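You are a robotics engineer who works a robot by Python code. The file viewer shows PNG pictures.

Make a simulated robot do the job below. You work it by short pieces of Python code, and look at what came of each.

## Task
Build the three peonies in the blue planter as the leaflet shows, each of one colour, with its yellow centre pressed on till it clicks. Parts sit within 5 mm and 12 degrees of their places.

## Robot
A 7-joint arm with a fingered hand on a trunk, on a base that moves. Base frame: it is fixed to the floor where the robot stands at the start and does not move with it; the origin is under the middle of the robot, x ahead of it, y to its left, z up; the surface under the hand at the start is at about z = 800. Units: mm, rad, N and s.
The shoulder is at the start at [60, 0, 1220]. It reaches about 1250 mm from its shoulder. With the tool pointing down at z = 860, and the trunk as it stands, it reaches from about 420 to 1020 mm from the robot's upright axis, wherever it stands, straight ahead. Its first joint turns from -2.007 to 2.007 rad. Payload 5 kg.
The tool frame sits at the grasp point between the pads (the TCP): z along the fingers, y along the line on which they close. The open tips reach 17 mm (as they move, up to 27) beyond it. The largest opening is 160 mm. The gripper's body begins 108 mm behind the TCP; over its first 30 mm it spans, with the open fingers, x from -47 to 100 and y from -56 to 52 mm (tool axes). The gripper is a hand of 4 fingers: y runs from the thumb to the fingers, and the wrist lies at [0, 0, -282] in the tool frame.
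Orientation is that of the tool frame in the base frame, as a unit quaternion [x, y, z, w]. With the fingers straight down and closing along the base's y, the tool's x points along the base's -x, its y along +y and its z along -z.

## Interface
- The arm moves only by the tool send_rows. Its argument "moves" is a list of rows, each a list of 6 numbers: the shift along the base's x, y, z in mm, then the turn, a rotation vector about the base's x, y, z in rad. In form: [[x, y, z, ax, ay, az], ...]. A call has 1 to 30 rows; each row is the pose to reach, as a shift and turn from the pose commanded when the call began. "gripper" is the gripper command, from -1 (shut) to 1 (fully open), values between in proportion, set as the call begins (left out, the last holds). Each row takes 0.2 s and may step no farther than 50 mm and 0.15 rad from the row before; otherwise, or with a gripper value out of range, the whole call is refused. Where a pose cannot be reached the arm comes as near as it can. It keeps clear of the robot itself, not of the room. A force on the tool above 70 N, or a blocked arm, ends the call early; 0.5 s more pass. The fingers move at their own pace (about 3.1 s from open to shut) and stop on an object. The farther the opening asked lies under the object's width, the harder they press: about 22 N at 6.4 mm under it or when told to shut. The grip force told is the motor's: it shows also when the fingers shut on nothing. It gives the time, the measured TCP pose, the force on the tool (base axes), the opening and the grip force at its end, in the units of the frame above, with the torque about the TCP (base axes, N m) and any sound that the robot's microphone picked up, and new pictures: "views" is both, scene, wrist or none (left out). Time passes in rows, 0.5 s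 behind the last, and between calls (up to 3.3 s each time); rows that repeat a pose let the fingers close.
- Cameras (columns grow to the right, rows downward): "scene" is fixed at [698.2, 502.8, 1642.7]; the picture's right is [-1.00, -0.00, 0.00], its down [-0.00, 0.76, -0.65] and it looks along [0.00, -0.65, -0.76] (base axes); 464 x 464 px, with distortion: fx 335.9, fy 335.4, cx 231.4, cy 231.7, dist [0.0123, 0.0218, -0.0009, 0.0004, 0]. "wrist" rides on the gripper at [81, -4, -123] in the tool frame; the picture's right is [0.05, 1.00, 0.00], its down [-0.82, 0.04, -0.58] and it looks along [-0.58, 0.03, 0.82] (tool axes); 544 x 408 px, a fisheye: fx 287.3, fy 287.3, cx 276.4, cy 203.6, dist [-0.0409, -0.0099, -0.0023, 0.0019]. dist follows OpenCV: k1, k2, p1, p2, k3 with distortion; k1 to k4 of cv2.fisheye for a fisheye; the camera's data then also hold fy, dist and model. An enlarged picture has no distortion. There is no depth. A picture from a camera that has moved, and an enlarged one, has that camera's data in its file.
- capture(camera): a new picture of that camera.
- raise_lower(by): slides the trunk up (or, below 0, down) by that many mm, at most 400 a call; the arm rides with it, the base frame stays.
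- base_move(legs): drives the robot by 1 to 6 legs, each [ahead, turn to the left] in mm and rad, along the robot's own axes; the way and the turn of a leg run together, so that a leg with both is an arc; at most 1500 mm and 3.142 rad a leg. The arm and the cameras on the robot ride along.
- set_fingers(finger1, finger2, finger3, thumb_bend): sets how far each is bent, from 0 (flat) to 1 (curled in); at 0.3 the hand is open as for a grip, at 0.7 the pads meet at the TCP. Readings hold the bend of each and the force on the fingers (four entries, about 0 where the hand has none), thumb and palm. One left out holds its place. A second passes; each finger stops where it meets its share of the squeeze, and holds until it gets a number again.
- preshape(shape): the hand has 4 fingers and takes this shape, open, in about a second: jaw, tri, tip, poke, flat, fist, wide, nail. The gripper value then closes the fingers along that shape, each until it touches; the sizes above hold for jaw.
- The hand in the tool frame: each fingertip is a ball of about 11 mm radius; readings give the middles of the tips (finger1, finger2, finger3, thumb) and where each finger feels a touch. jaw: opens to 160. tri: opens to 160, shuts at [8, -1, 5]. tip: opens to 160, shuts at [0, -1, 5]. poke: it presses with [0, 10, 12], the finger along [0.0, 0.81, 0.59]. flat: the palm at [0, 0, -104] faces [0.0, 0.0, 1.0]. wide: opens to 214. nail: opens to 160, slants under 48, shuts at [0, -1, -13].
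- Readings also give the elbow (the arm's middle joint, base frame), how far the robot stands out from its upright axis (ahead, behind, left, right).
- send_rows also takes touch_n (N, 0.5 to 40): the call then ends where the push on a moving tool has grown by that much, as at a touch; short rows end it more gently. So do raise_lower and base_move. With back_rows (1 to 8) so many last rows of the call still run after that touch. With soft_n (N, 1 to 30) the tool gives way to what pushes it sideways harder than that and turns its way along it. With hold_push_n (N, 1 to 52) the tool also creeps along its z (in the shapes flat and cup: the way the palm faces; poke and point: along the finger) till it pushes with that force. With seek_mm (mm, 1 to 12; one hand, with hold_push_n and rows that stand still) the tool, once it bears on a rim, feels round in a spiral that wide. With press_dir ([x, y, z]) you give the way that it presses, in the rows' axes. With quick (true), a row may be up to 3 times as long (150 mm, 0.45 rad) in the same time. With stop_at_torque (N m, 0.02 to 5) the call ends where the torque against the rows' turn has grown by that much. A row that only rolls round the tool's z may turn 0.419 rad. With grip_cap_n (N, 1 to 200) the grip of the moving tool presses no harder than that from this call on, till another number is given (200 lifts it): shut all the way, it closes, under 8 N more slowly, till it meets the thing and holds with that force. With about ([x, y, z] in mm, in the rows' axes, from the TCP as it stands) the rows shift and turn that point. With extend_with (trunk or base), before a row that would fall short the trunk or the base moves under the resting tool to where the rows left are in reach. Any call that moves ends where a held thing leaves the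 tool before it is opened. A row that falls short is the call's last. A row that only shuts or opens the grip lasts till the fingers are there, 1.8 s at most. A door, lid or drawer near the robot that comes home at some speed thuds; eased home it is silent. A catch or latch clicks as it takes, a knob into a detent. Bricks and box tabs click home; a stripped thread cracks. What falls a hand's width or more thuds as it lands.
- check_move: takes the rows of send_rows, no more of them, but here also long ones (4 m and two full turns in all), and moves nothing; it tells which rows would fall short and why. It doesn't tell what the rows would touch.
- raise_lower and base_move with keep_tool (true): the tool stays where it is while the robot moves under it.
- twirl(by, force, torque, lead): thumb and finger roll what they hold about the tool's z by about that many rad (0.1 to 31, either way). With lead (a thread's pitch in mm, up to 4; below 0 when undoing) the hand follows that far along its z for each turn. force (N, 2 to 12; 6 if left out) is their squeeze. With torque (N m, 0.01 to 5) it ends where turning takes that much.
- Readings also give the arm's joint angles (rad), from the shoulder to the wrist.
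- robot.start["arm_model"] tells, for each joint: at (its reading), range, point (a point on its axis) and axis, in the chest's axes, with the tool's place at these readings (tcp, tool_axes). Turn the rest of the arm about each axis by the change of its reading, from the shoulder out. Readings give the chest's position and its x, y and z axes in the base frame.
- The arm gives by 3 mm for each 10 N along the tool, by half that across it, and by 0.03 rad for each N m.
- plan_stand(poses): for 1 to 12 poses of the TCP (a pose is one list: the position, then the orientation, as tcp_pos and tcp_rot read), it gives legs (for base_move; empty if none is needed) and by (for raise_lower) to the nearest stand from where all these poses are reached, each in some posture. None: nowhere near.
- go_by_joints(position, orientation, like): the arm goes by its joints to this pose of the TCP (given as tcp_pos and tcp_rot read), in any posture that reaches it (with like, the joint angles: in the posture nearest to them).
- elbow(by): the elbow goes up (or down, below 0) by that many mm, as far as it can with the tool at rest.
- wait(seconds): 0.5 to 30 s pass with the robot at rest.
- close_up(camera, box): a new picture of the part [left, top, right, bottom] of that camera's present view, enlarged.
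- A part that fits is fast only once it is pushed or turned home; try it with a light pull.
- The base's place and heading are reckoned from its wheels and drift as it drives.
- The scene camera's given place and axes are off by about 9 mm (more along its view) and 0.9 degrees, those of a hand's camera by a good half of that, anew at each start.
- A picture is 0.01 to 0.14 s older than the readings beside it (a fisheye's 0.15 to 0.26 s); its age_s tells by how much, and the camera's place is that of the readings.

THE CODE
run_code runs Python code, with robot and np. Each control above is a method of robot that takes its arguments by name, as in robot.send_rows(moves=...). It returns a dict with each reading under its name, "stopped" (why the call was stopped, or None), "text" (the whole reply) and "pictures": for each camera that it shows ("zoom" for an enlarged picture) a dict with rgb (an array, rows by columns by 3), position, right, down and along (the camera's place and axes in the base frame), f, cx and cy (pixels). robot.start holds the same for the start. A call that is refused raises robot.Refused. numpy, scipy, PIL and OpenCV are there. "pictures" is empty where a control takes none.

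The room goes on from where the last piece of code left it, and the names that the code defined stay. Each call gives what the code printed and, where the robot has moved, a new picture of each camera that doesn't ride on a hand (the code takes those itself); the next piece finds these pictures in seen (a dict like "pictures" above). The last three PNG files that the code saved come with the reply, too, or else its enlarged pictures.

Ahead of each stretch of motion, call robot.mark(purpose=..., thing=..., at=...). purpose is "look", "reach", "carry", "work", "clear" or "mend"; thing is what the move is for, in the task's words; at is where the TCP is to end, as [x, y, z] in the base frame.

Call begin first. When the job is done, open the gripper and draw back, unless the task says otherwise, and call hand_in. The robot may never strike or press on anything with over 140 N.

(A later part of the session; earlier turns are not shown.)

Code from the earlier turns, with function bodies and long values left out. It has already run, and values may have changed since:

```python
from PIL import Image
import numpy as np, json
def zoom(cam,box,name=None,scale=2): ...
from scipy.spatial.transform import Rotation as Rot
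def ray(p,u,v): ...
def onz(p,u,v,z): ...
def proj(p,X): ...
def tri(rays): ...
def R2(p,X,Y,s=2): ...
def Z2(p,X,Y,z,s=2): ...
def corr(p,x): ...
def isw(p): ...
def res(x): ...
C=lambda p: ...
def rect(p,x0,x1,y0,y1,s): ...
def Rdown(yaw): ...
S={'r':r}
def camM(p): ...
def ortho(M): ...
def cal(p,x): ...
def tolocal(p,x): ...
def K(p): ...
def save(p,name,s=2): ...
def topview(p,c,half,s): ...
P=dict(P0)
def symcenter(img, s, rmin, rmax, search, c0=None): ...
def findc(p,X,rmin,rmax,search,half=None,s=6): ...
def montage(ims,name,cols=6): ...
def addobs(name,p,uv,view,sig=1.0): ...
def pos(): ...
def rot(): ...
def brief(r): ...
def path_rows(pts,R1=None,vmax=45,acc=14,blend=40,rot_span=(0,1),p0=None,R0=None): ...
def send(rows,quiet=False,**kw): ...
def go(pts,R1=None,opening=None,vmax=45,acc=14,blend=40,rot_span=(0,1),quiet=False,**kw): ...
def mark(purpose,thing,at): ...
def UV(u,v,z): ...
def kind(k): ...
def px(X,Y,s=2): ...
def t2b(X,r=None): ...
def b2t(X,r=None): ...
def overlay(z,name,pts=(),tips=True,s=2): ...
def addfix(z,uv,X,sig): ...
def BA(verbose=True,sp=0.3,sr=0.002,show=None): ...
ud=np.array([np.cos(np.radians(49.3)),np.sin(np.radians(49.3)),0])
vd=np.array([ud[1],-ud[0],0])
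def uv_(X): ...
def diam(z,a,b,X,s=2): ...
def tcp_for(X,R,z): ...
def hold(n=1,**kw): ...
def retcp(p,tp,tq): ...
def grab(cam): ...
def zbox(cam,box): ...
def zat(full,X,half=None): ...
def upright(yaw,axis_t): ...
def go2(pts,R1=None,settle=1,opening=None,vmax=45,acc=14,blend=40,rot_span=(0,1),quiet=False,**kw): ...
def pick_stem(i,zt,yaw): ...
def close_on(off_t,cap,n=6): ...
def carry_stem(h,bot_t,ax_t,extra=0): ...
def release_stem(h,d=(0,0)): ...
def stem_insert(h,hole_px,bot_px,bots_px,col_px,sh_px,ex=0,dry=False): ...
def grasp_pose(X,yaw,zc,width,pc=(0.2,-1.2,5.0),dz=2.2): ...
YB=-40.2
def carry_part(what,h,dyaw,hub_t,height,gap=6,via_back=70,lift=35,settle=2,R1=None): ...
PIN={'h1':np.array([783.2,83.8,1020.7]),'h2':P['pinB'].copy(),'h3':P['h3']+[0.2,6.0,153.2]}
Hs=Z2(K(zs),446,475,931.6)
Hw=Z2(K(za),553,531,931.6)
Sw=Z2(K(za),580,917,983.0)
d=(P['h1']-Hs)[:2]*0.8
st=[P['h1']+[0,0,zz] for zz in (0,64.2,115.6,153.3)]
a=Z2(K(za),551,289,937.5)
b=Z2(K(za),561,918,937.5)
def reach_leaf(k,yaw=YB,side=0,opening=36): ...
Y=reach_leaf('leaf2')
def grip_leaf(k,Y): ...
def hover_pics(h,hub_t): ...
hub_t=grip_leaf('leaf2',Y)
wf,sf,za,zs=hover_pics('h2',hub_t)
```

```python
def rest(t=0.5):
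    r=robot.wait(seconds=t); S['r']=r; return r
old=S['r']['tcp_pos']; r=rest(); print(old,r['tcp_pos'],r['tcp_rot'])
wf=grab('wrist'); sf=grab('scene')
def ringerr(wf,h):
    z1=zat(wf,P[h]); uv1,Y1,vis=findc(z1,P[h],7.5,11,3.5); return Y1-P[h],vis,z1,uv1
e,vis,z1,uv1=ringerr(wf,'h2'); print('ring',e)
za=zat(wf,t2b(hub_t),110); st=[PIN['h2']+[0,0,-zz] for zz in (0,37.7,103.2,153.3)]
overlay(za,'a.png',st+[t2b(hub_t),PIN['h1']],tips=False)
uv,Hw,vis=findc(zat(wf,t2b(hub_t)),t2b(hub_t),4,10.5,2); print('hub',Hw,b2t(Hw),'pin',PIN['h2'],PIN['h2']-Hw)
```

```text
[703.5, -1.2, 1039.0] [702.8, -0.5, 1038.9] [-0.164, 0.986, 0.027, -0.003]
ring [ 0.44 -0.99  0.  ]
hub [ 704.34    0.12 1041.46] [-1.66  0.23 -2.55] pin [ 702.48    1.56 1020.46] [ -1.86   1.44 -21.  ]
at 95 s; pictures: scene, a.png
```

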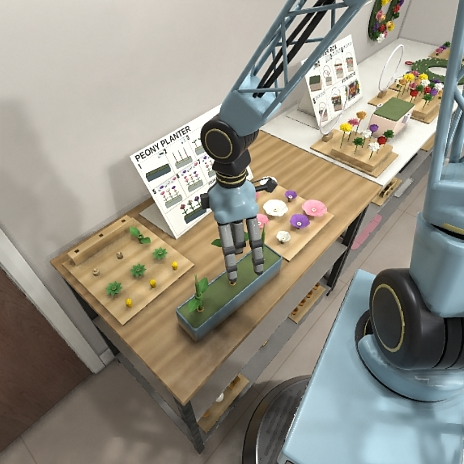

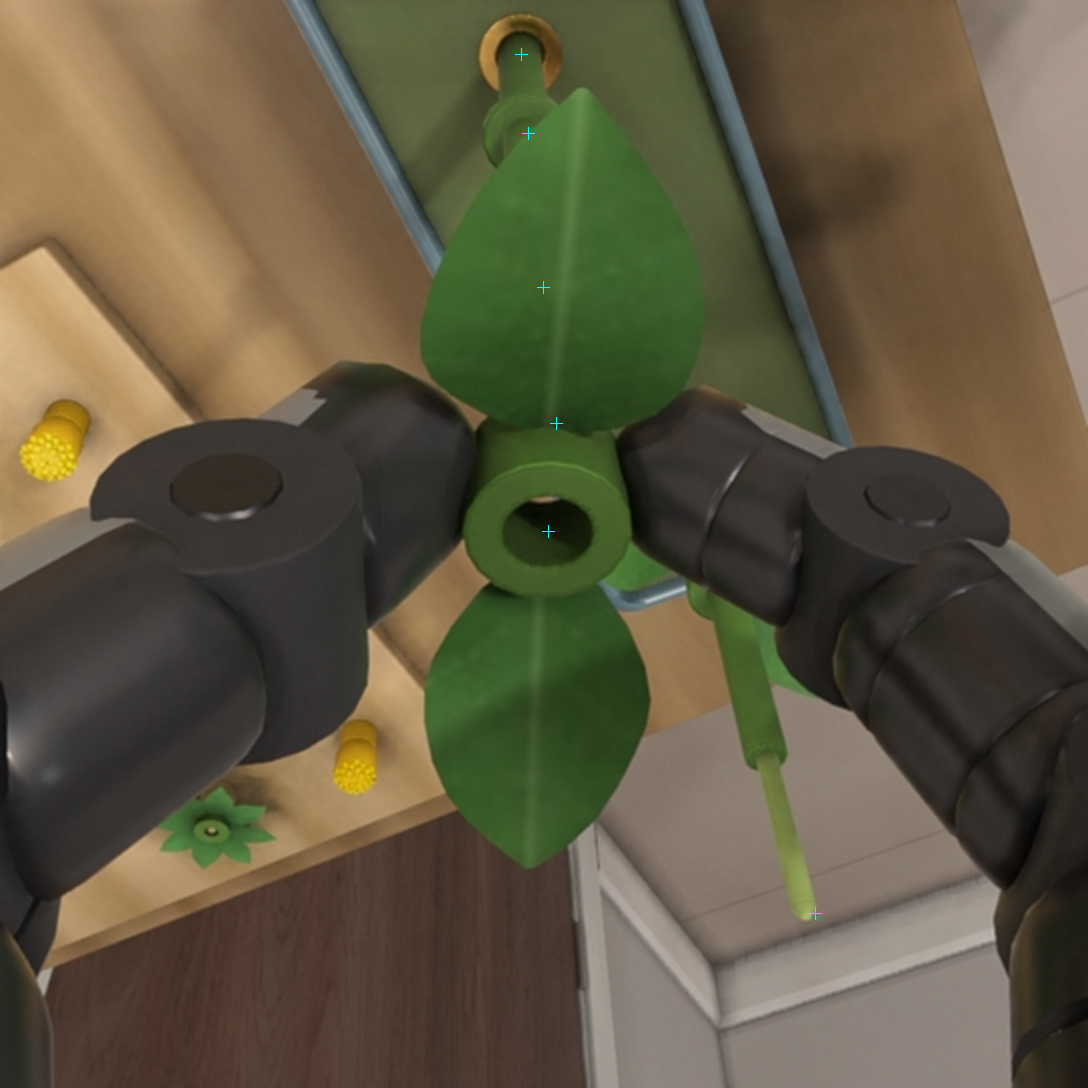

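```python
hub_t=b2t(Hw)
def leaf_over_pin(h,d,hub_t):
    dz=t2b(hub_t)[2]-1002.5
    fr=np.array([.06,.2,.4,.62,.82,.95,1,1,1])
    r=send([[d[0]*min(1,(i+1)/2),d[1]*min(1,(i+1)/2),-f*dz,0,0,0] for i,f in enumerate(fr)])
    wf=grab('wrist'); za=zat(wf,t2b(hub_t)); overlay(za,'a.png',[PIN[h],t2b(hub_t)],tips=False); return za
za=leaf_over_pin('h2',(PIN['h2']+e-Hw)[:2],hub_t)
```

```text
clock:96.9 | tcp_pos:[702.3, 0.5, 1000.4] | tcp_rot:[-0.164, 0.986, 0.028, -0.003] | contact_force:[0.2, 0.3, -0.1] | wrist_torque:[0.0, 0.01, 0.0] | gripper_width:16.8 | gripper_force:8.2 | finger forces:[0.0, 6.6, 0.0, 0.0, 6.7, 0.0] | fingertips:[[29.4, 95.9, 4.2], [-0.1, 16.8, 6.6], [-30.2, 94.9, 3.8], [0.7, -20.0, 4.1]]
   >> None ['mean force: [0.0, -0.04, -0.38]', 'touch: [-, [0.8, 9.2, 4.6], -, [-0.5, -10.3, 2.8]]', "joints allow a turn about the tool's z of: [6.283, -1.396]"]
at 97 s; pictures: scene, a.png
```

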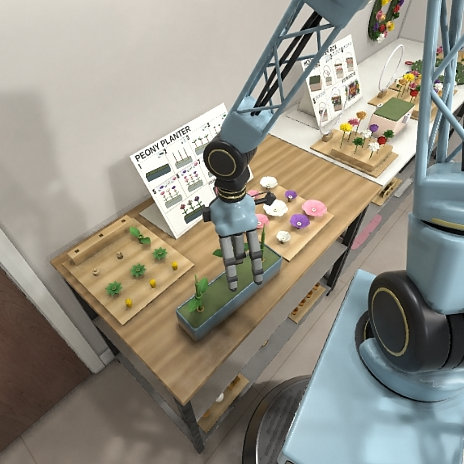

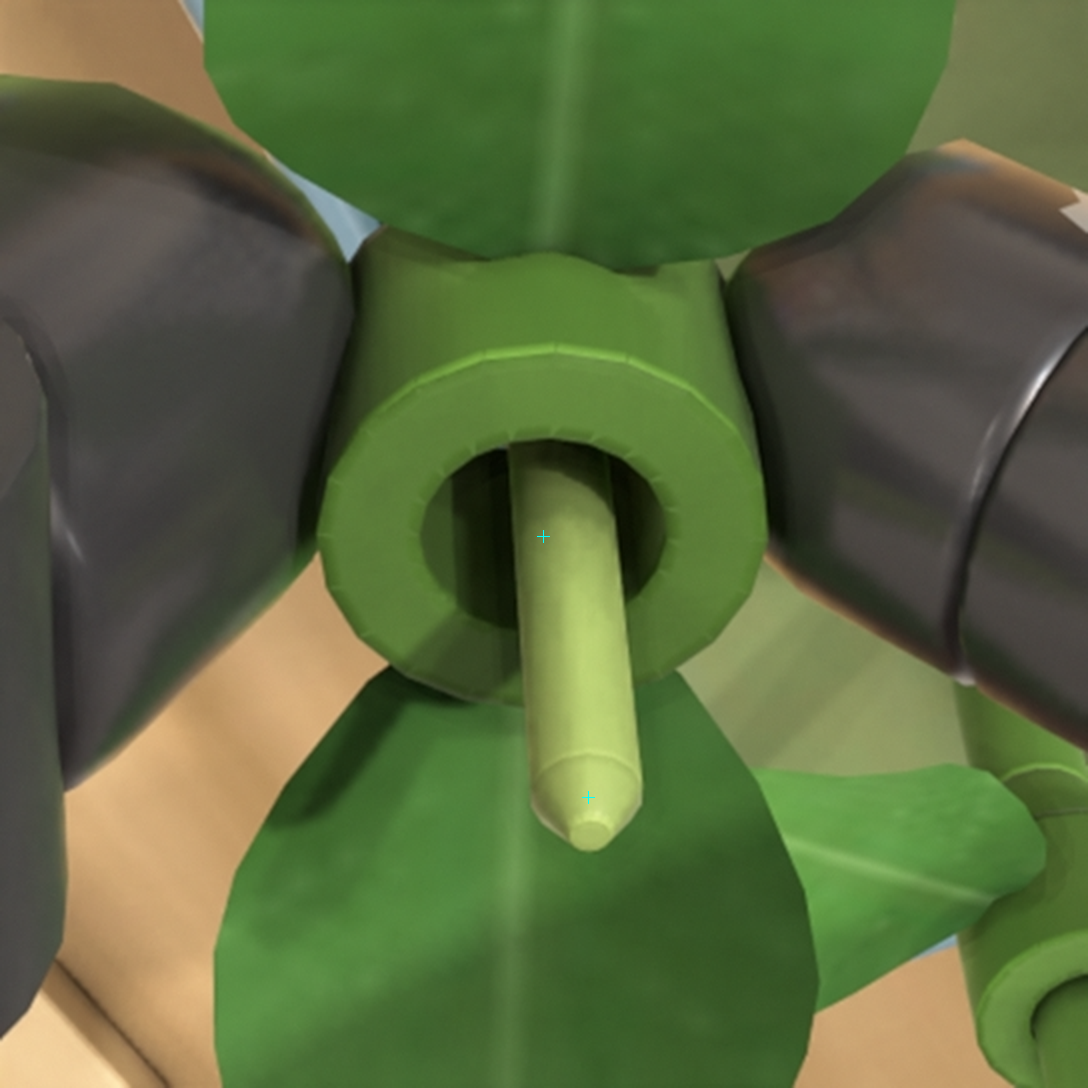

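```python
def leaf_down(h,za,hub_px,tip_px,end=(0,0),k=0.75):
    Hw=Z2(K(za),*hub_px,t2b(hub_t)[2]); Tw=Z2(K(za),*tip_px,1020.6); print(Tw-Hw,b2t(Hw))
    d=(Tw-Hw)[:2]*k+np.array(end)*-0.0
    rows=[[d[0]*.6,d[1]*.6,-0.7,0,0,0],[d[0],d[1],-2,0,0,0]]
    for zz in np.arange(5,78,4.6):
        f=np.clip((zz-15)/50,0,1); rows.append([d[0]+f*end[0],d[1]+f*end[1],-zz,0,0,0])
    r=send(rows,touch_n=2.5)
    wf=grab('wrist'); za=zat(wf,t2b(hub_t),110); overlay(za,'a.png',[t2b(hub_t),P[h]+[0,0,115.6],P[h]+[0,0,64.2]],tips=False); return za
za=leaf_down('h2',za,(543,533),(590,832))
```

```text
[ 0.34  1.19 17.63] [-1.52  0.22 -2.55]
clock:101.3 | tcp_pos:[701.0, 1.0, 928.9] | tcp_rot:[-0.164, 0.986, 0.028, -0.002] | contact_force:[-0.6, 0.1, 0.9] | wrist_torque:[0.0, -0.02, 0.03] | gripper_width:15.8 | gripper_force:8.1 | finger forces:[0.0, 6.8, 0.0, 0.0, 6.8, 0.0] | fingertips:[[29.4, 95.9, 4.2], [0.6, 18.6, 6.3], [-30.2, 94.9, 3.8], [0.7, -20.0, 4.1]]
   >> stopped in row 18: the force on the tool changed by as much as was asked; the commanded pose now lies on the row's line, as far along as the tool got ['touch: [-, [-0.1, 10.7, 6.2], -, [0.3, -8.8, 3.7]]', "joints allow a turn about the tool's z of: [6.283, -1.396]", "stopped in row 18: the force on the tool changed by as much as was asked; the commanded pose now lies on the row's line, as far along as the tool got"]
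at 101 s; pictures: scene, a.png
```

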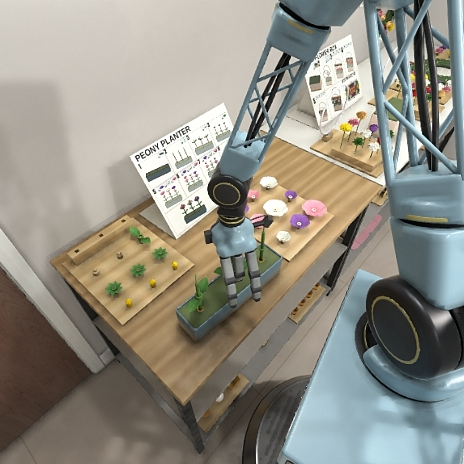

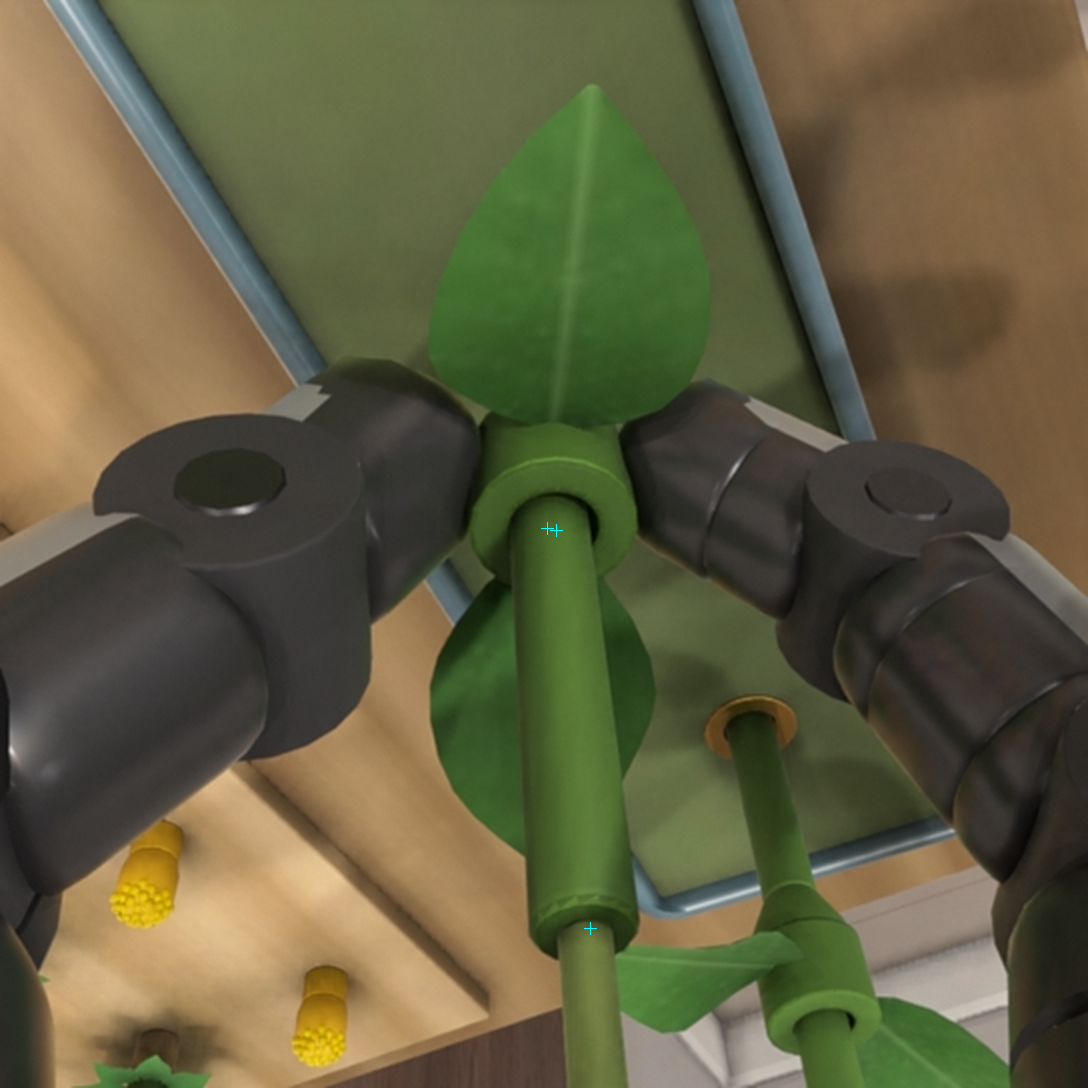

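```python
def release_up(what,dz,opening=36,pre=2):
    mark('clear',what,pos()+[0,0,dz])
    rows=[[0]*6]*pre+path_rows([pos()+[0,0,dz]],None,vmax=28,acc=8)
    return send(rows,gripper=opening/80-1)
r=release_up('middle leaf pair',120,opening=31)
wf=grab('wrist')
st=[P['h2']+[0,0,zz] for zz in (0,64.2,115.6,153.3)]
za=zat(wf,st[1],90); overlay(za,'b.png',st,tips=False)
g,Rg=grasp_pose(P['leaf3'],-20,828.3,19,dz=1.6)
mark('reach','last leaf pair',g); p=pos()
r=go2([p+100*vd+30*ud+[0,0,5],g+[0,0,150]-30*vd+22*ud,g+[0,0,58]+13*ud,g+[0,0,28],g],Rg,blend=[60,60,20,12],rot_span=(0.0,0.5),settle=2,acc=9,vmax=40)
wf=grab('wrist'); z=zat(wf,P['leaf3'],110); overlay(z,'a.png',[P['leaf3']]); save(wf,'w.png')
```

```text
clock:104.6 | tcp_pos:[703.6, 1.2, 1047.6] | tcp_rot:[-0.164, 0.986, 0.027, -0.003] | contact_force:[0.0, 0.2, 0.0] | wrist_torque:[-0.01, 0.01, -0.02] | gripper_width:30.8 | gripper_force:0.1 | finger forces:[0.1, 0.0, 0.1, 0.0, 0.0, 0.0] | fingertips:[[29.6, 123.5, -15.0], [-0.4, 25.9, 7.1], [-29.8, 116.4, -7.3], [-0.3, -28.1, 3.7]]
   >> None ["joints allow a turn about the tool's z of: [6.283, -1.396]"]
clock:108.4 | tcp_pos:[1000.6, -187.5, 834.3] | tcp_rot:[0.176, 0.984, 0.021, 0.004] | contact_force:[-1.0, 0.9, 0.0] | wrist_torque:[-0.05, 0.0, 0.03] | gripper_width:30.8 | gripper_force:0.1 | finger forces:[0.0, 0.0, 0.1, 0.0, 0.0, 0.1] | fingertips:[[29.6, 123.5, -15.0], [-0.4, 25.9, 7.1], [-30.5, 124.6, -15.4], [-0.3, -28.1, 3.7]]
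   >> None ['mean force: [-0.25, 0.02, -0.25]', "joints allow a turn about the tool's z of: [5.585, -1.745]"]
at 108 s; pictures: scene, b.png, a.png, w.png
```

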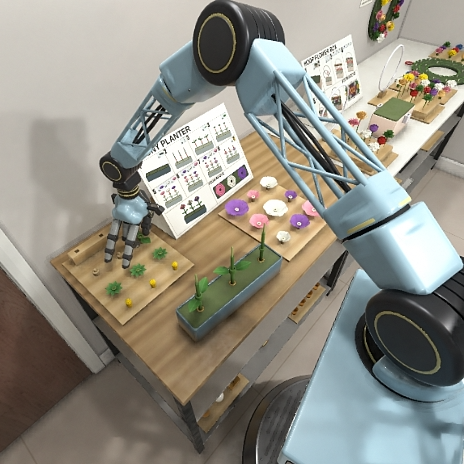

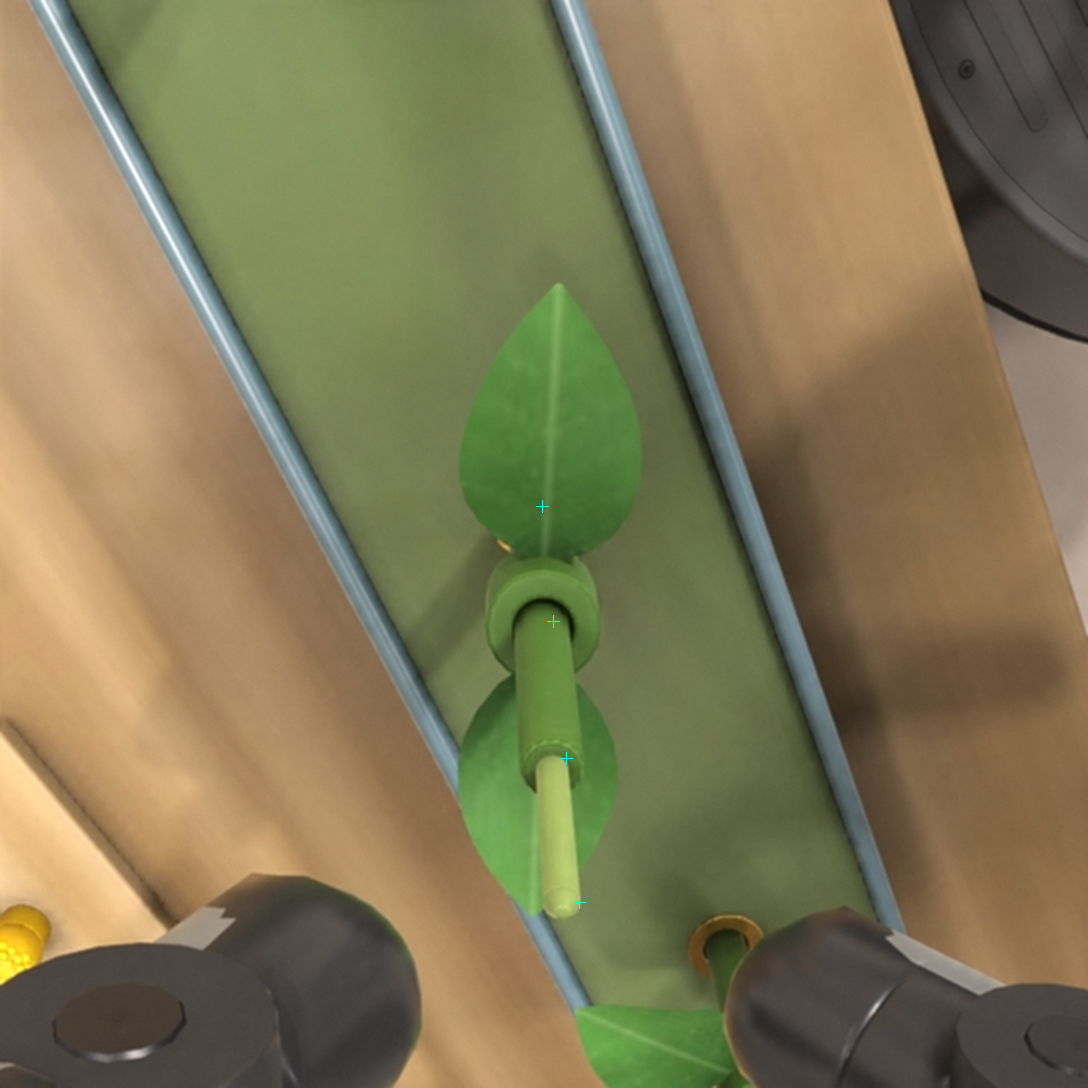

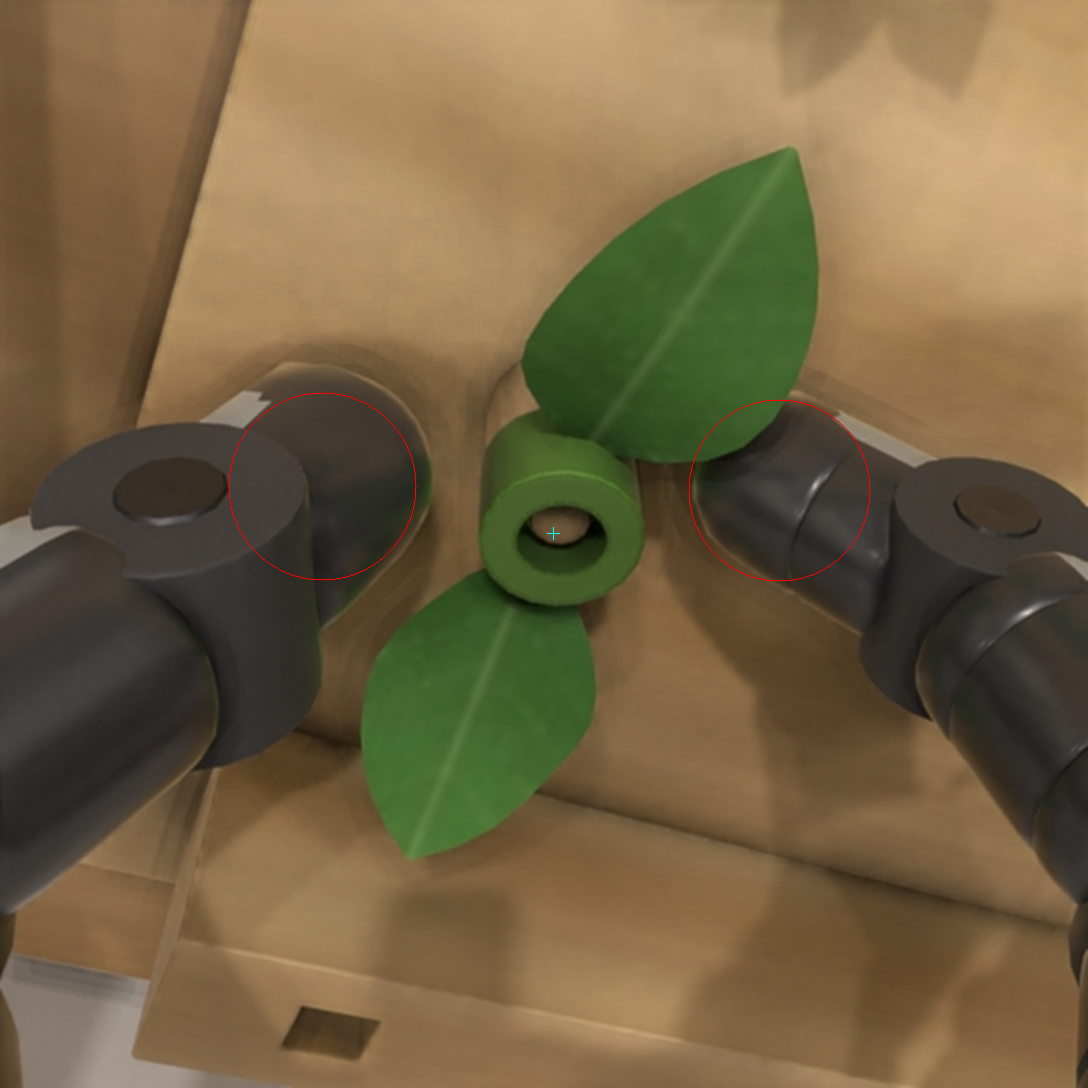

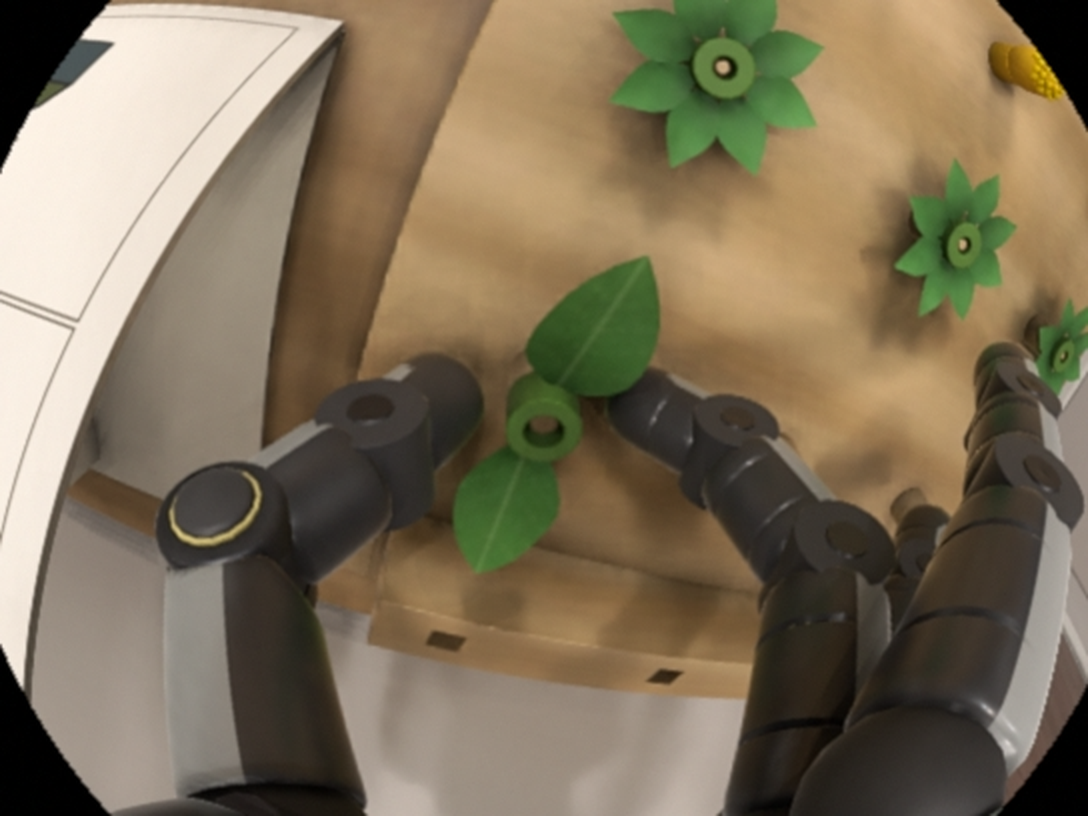

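```python
a=Z2(K(za),559,284,937.5); b=Z2(K(za),533,914,937.5); print('leaf2 yaw',np.degrees(np.arctan2(*(b-a)[[1,0]]))-44.9)
wf=grab('wrist'); uv,Y,vis=findc(zat(wf,P['leaf3']),P['leaf3'],4,10.5,4); print(Y-P['leaf3'],b2t(Y))
zsep=zat(wf,P['sep3'],60); save(zsep,'c.png')
r=robot.set_fingers(finger2=0.72,thumb_bend=0.70); S['r']=r; brief(r); print(r['bend'])
wf=grab('wrist'); uv,Y2,vis=findc(zat(wf,P['leaf3']),Y,4,10.5,4); hub_t=b2t(Y2); print(Y2-P['leaf3'],hub_t)
z=zat(wf,P['leaf3'],110); overlay(z,'a.png',[Y2],tips=False)
```

```text
leaf2 yaw -26.199435160865097
[1.42 0.62 0.  ] [-3.4  -0.01 -0.7 ]
clock:109.6 | tcp_pos:[1000.2, -188.5, 834.2] | tcp_rot:[0.176, 0.984, 0.021, 0.004] | contact_force:[-0.6, -0.7, -0.1] | wrist_torque:[-0.04, 0.04, 0.02] | gripper_width:132.6 | gripper_force:3.0 | finger forces:[0.0, 2.1, 0.0, 0.1, 3.7, 0.0] | fingertips:[[29.6, 123.5, -15.0], [-0.7, 19.1, 5.7], [-30.5, 124.6, -15.4], [-0.5, -19.1, 6.9]]
   >> None ['mean force: [-0.32, 0.12, 0.15]', 'touch: [-, [0.1, 9.0, 5.8], -, [-1.2, -7.8, 7.8]]']
[0.02, 0.66, 0.02, 0.68]
[1.25 0.57 0.  ] [-3.29  0.96 -0.75]
at 110 s; pictures: scene, c.png, a.png
```

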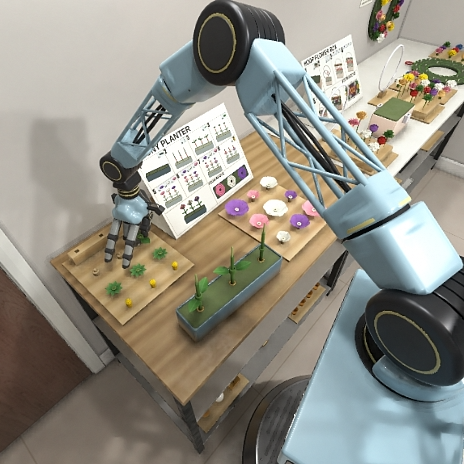

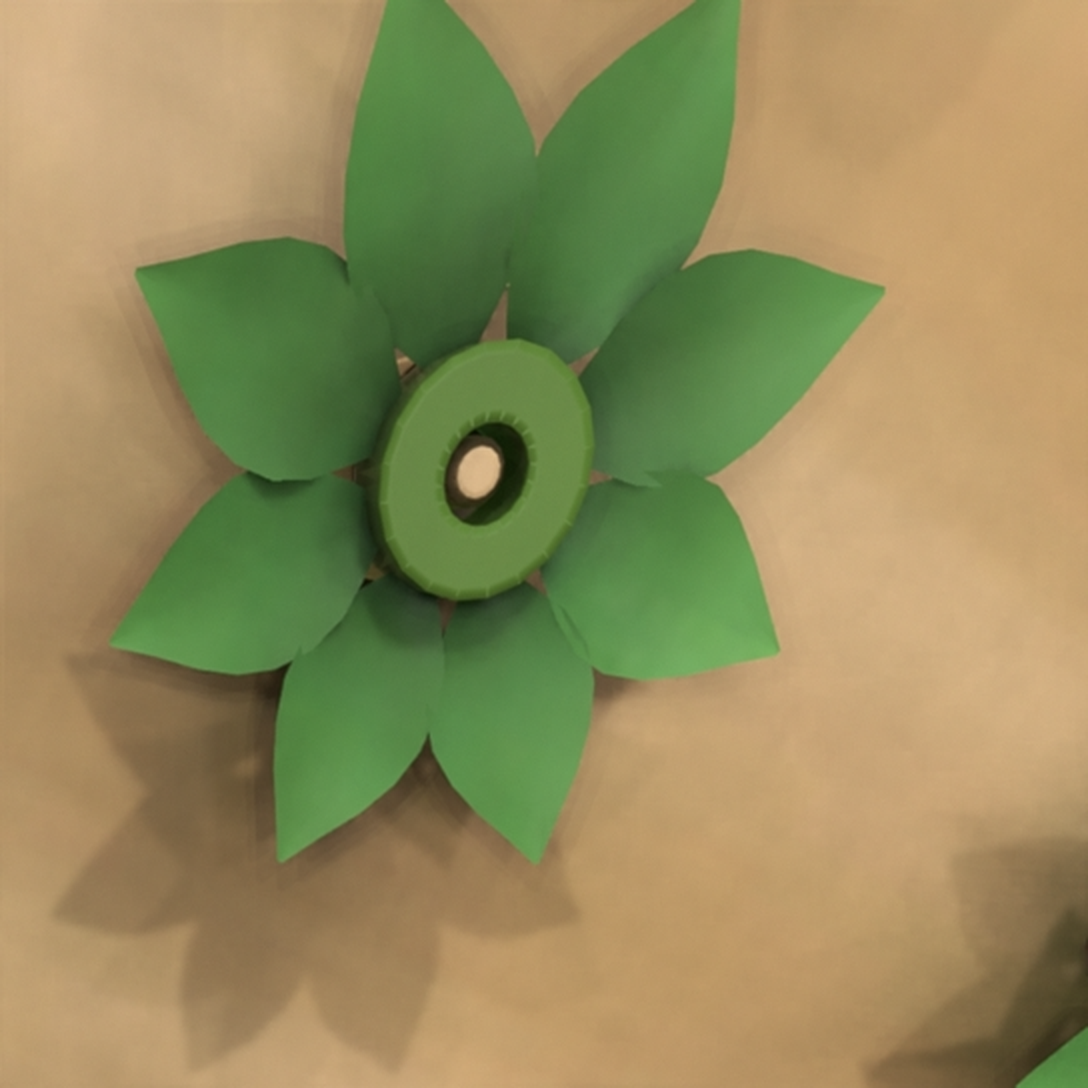

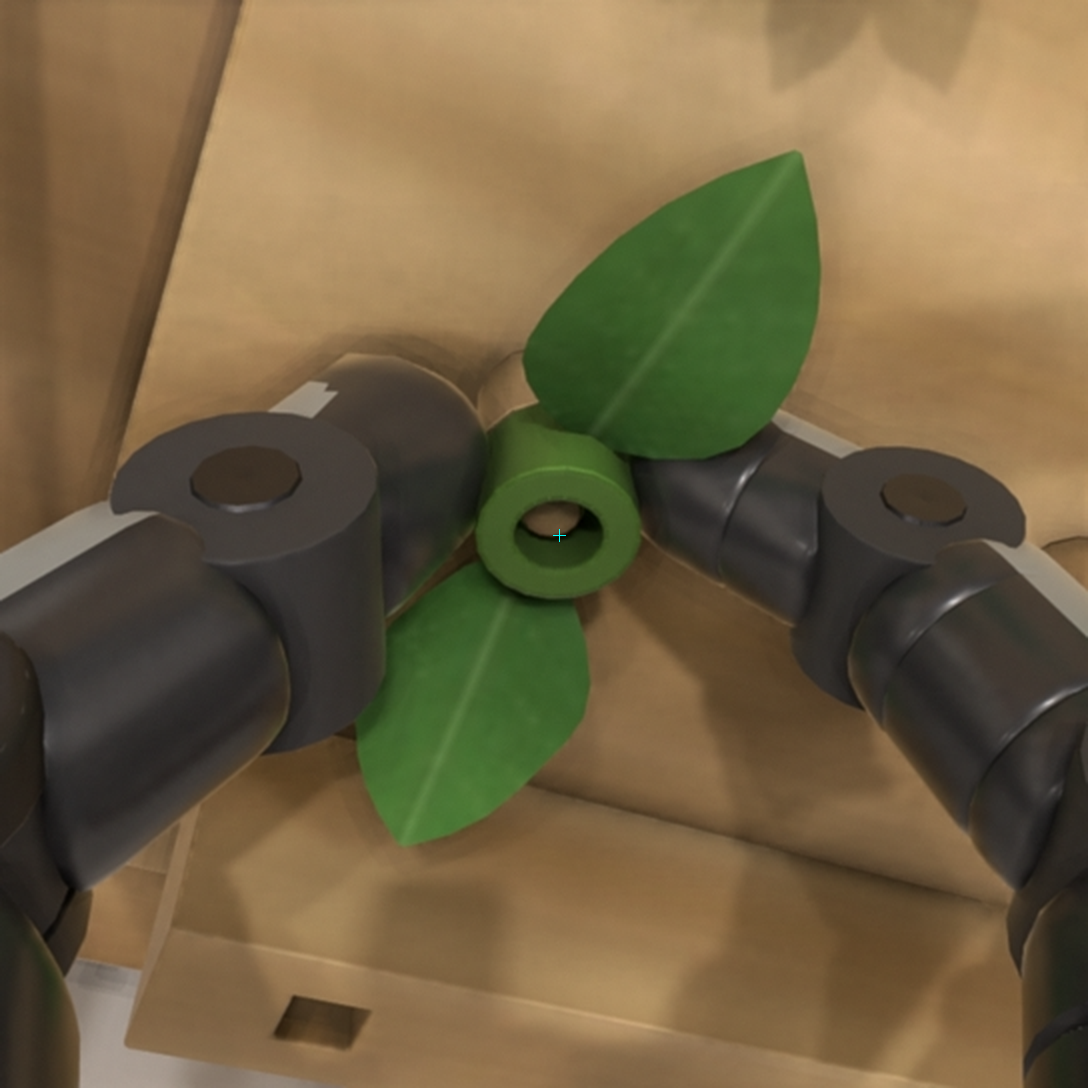

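```python
r=rest(); brief(r); print(r['bend'])
wf=grab('wrist'); uv,Y2,vis=findc(zat(wf,P['leaf3']),Y,4,10.5,4); hub_t=b2t(Y2); print(Y2-P['leaf3'],hub_t)
z=zat(wf,P['leaf3'],110); overlay(z,'a.png',[Y2],tips=False)
```

```text
clock:110.1 | tcp_pos:[999.9, -189.0, 834.3] | tcp_rot:[0.176, 0.984, 0.021, 0.004] | contact_force:[-1.4, -1.6, -0.6] | wrist_torque:[-0.02, 0.03, -0.02] | gripper_width:130.4 | gripper_force:4.9 | finger forces:[0.0, 3.8, 0.0, 0.0, 6.3, 0.1] | fingertips:[[29.6, 123.5, -15.0], [0.2, 20.2, 7.0], [-30.5, 124.6, -15.4], [0.2, -16.8, 4.6]]
   >> None ['mean force: [-0.85, -2.19, -0.07]', 'touch: [-, [0.0, 11.5, 5.8], -, [0.5, -7.3, 7.5]]']
[0.02, 0.65, 0.02, 0.69]
[1.71 1.75 0.  ] [-3.42  2.79 -0.58]
at 110 s; pictures: scene, a.png
```

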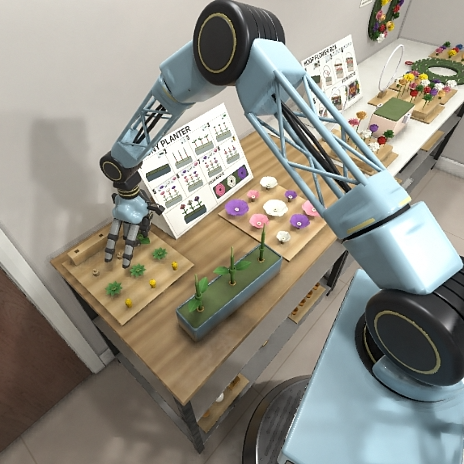

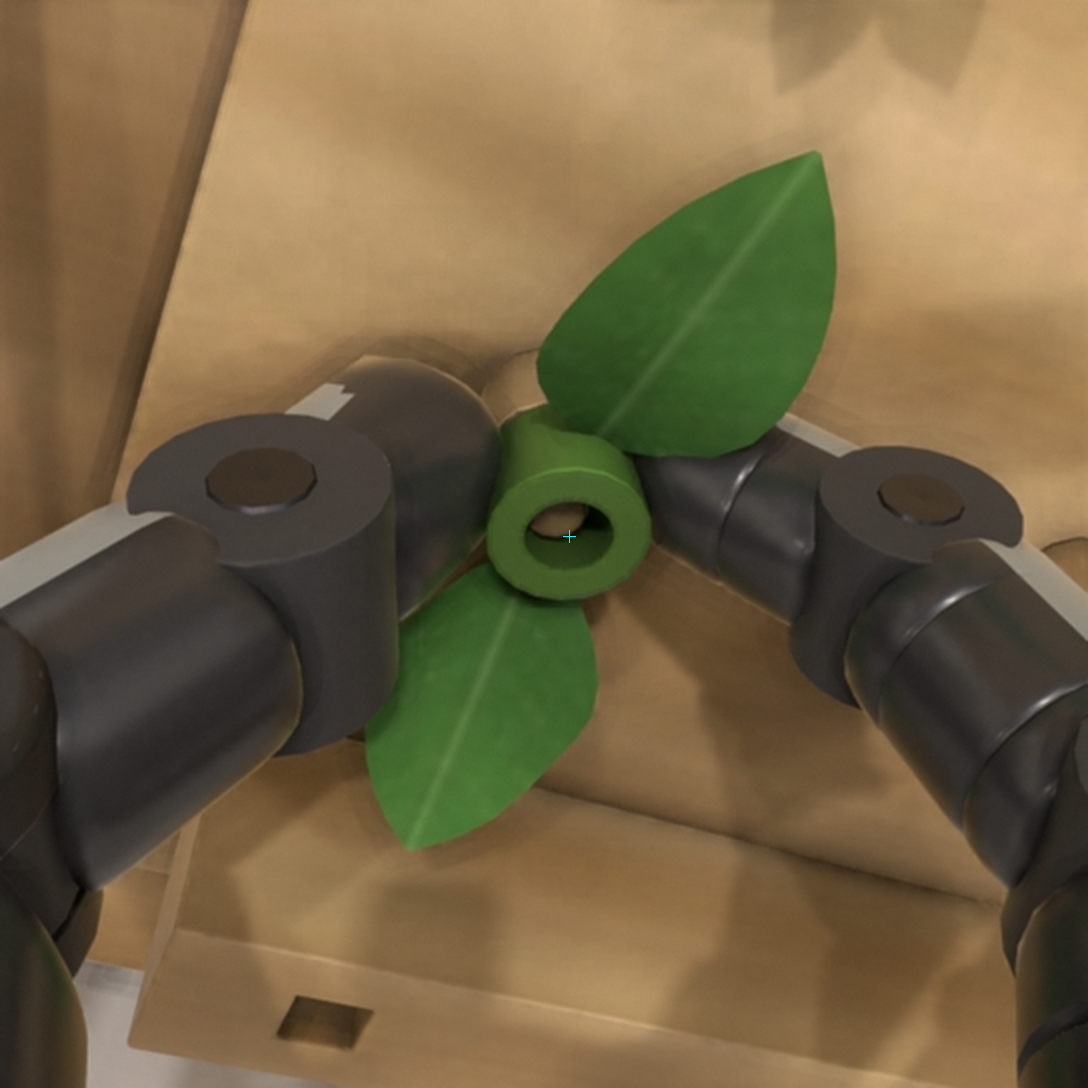

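```python
a=Z2(K(z),818,152,840.9); b=Z2(K(z),412,850,840.9); ly=np.degrees(np.arctan2(*(b-a)[[1,0]])); print(ly,np.linalg.norm(a-b))
R1=Rot.from_euler('z',-110.1-ly,degrees=True)*rot()
t=PIN['h3']+[0,0,7+14]-R1.apply(hub_t); p=pos()
mark('carry','last leaf pair onto the right stem',t)
e=rot().apply([0,-1.2,0]); e[2]=0
pts=[p+e+[0,0,3],p+e+[0,0,26],p+[0,0,56]+12*ud,p+[0,0,160]+20*ud-70*vd,t+80*vd+25*ud+[0,0,32],t+[0,0,18],t]
r=go2(pts,R1,blend=[2,12,20,60,60,16],rot_span=(0.38,0.9),acc=8,vmax=42,settle=2)
wf,sf,za,zs=hover_pics('h3',hub_t)
```

```text
-41.357255778687374 105.14721744447927
clock:114.8 | tcp_pos:[619.1, -68.8, 1039.5] | tcp_rot:[0.7, 0.714, 0.015, 0.013] | contact_force:[-0.6, 0.4, -1.2] | wrist_torque:[0.01, 0.0, 0.01] | gripper_width:128.3 | gripper_force:4.8 | finger forces:[0.1, 4.9, 0.0, 0.0, 4.9, 0.0] | fingertips:[[29.6, 123.5, -15.0], [-0.1, 21.9, 7.2], [-30.5, 124.6, -15.4], [0.1, -14.0, 4.2]]
   >> None ['mean force: [-0.48, -0.02, -0.22]', 'touch: [-, [0.5, 13.1, 5.6], -, [0.1, -3.7, 5.2]]', "joints allow a turn about the tool's z of: [5.236, -3.142]"]
at 115 s; pictures: scene, a.png, b.png
```

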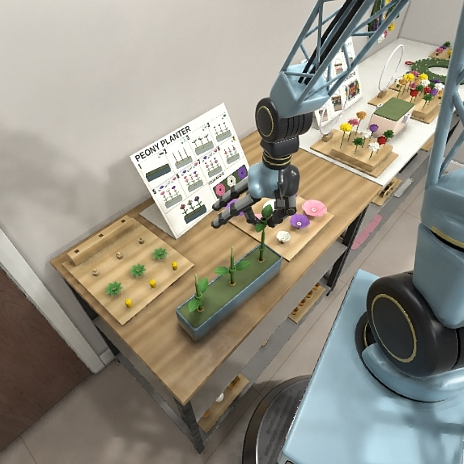

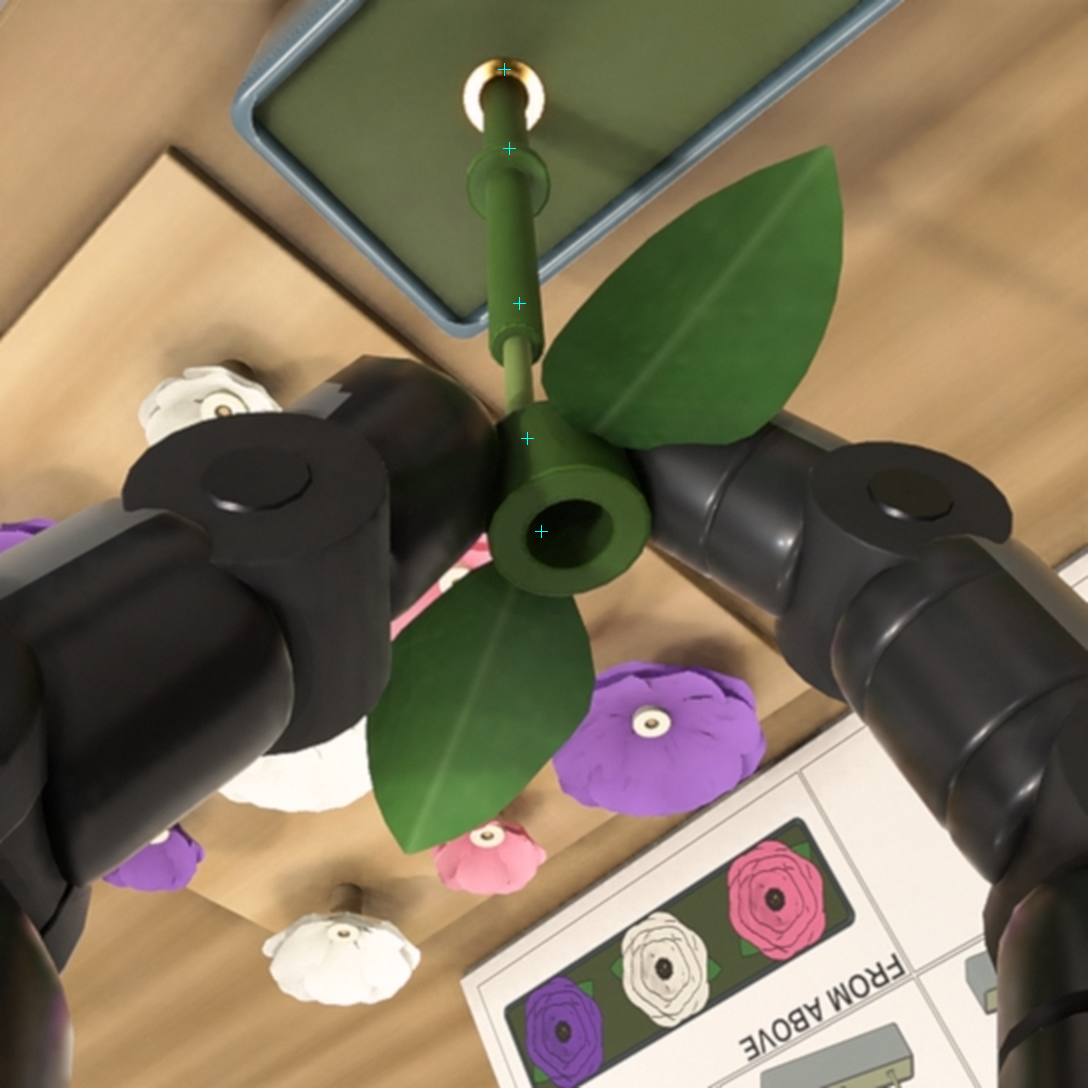

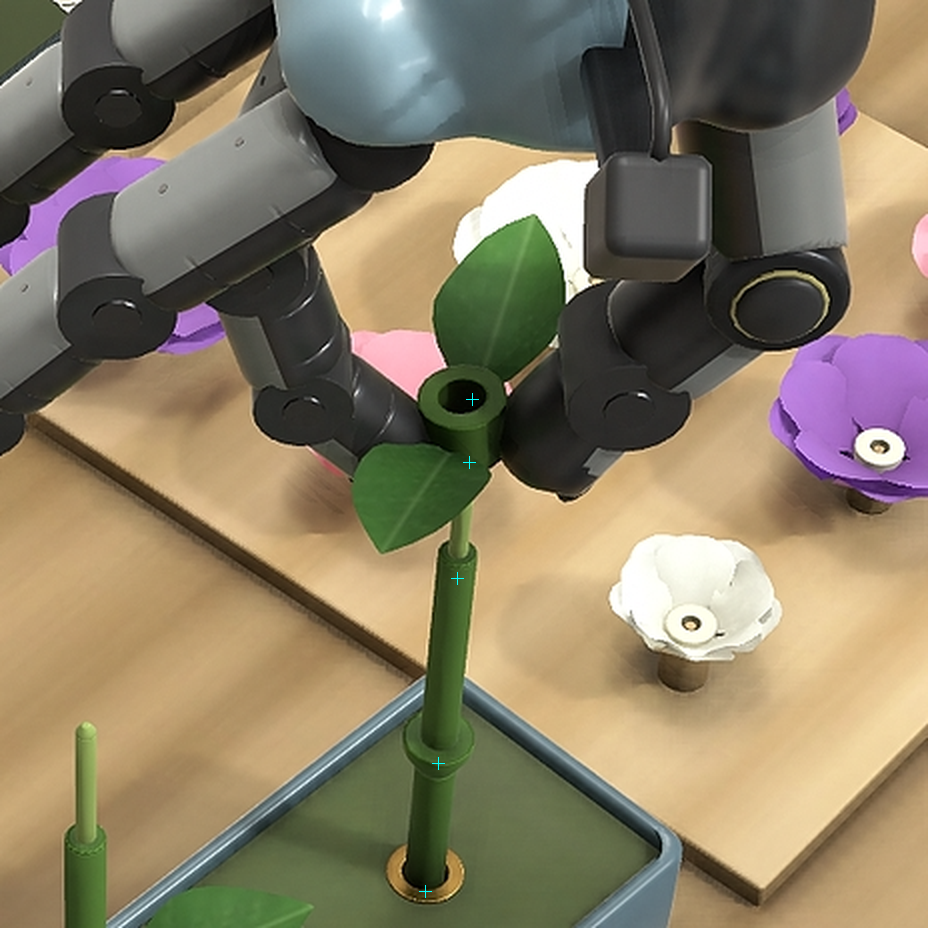

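```python
r=rest(); wf=grab('wrist'); sf=grab('scene')
za=zat(wf,t2b(hub_t+[0,2,6])); save(za,'a.png')
zs=zat(sf,PIN['h3']-[0,0,20]); Image.fromarray(zs['rgb']).resize((1856,1856),Image.LANCZOS).crop((600,300,1300,1100)).save('b.png')
zc=zat(wf,t2b(hub_t),110); save(zc,'c.png')
print(r['tcp_pos'],r['tcp_rot'])
```

```text
[619.3, -69.0, 1039.6] [0.7, 0.714, 0.015, 0.013]
at 115 s; pictures: scene, a.png, b.png, c.png
```

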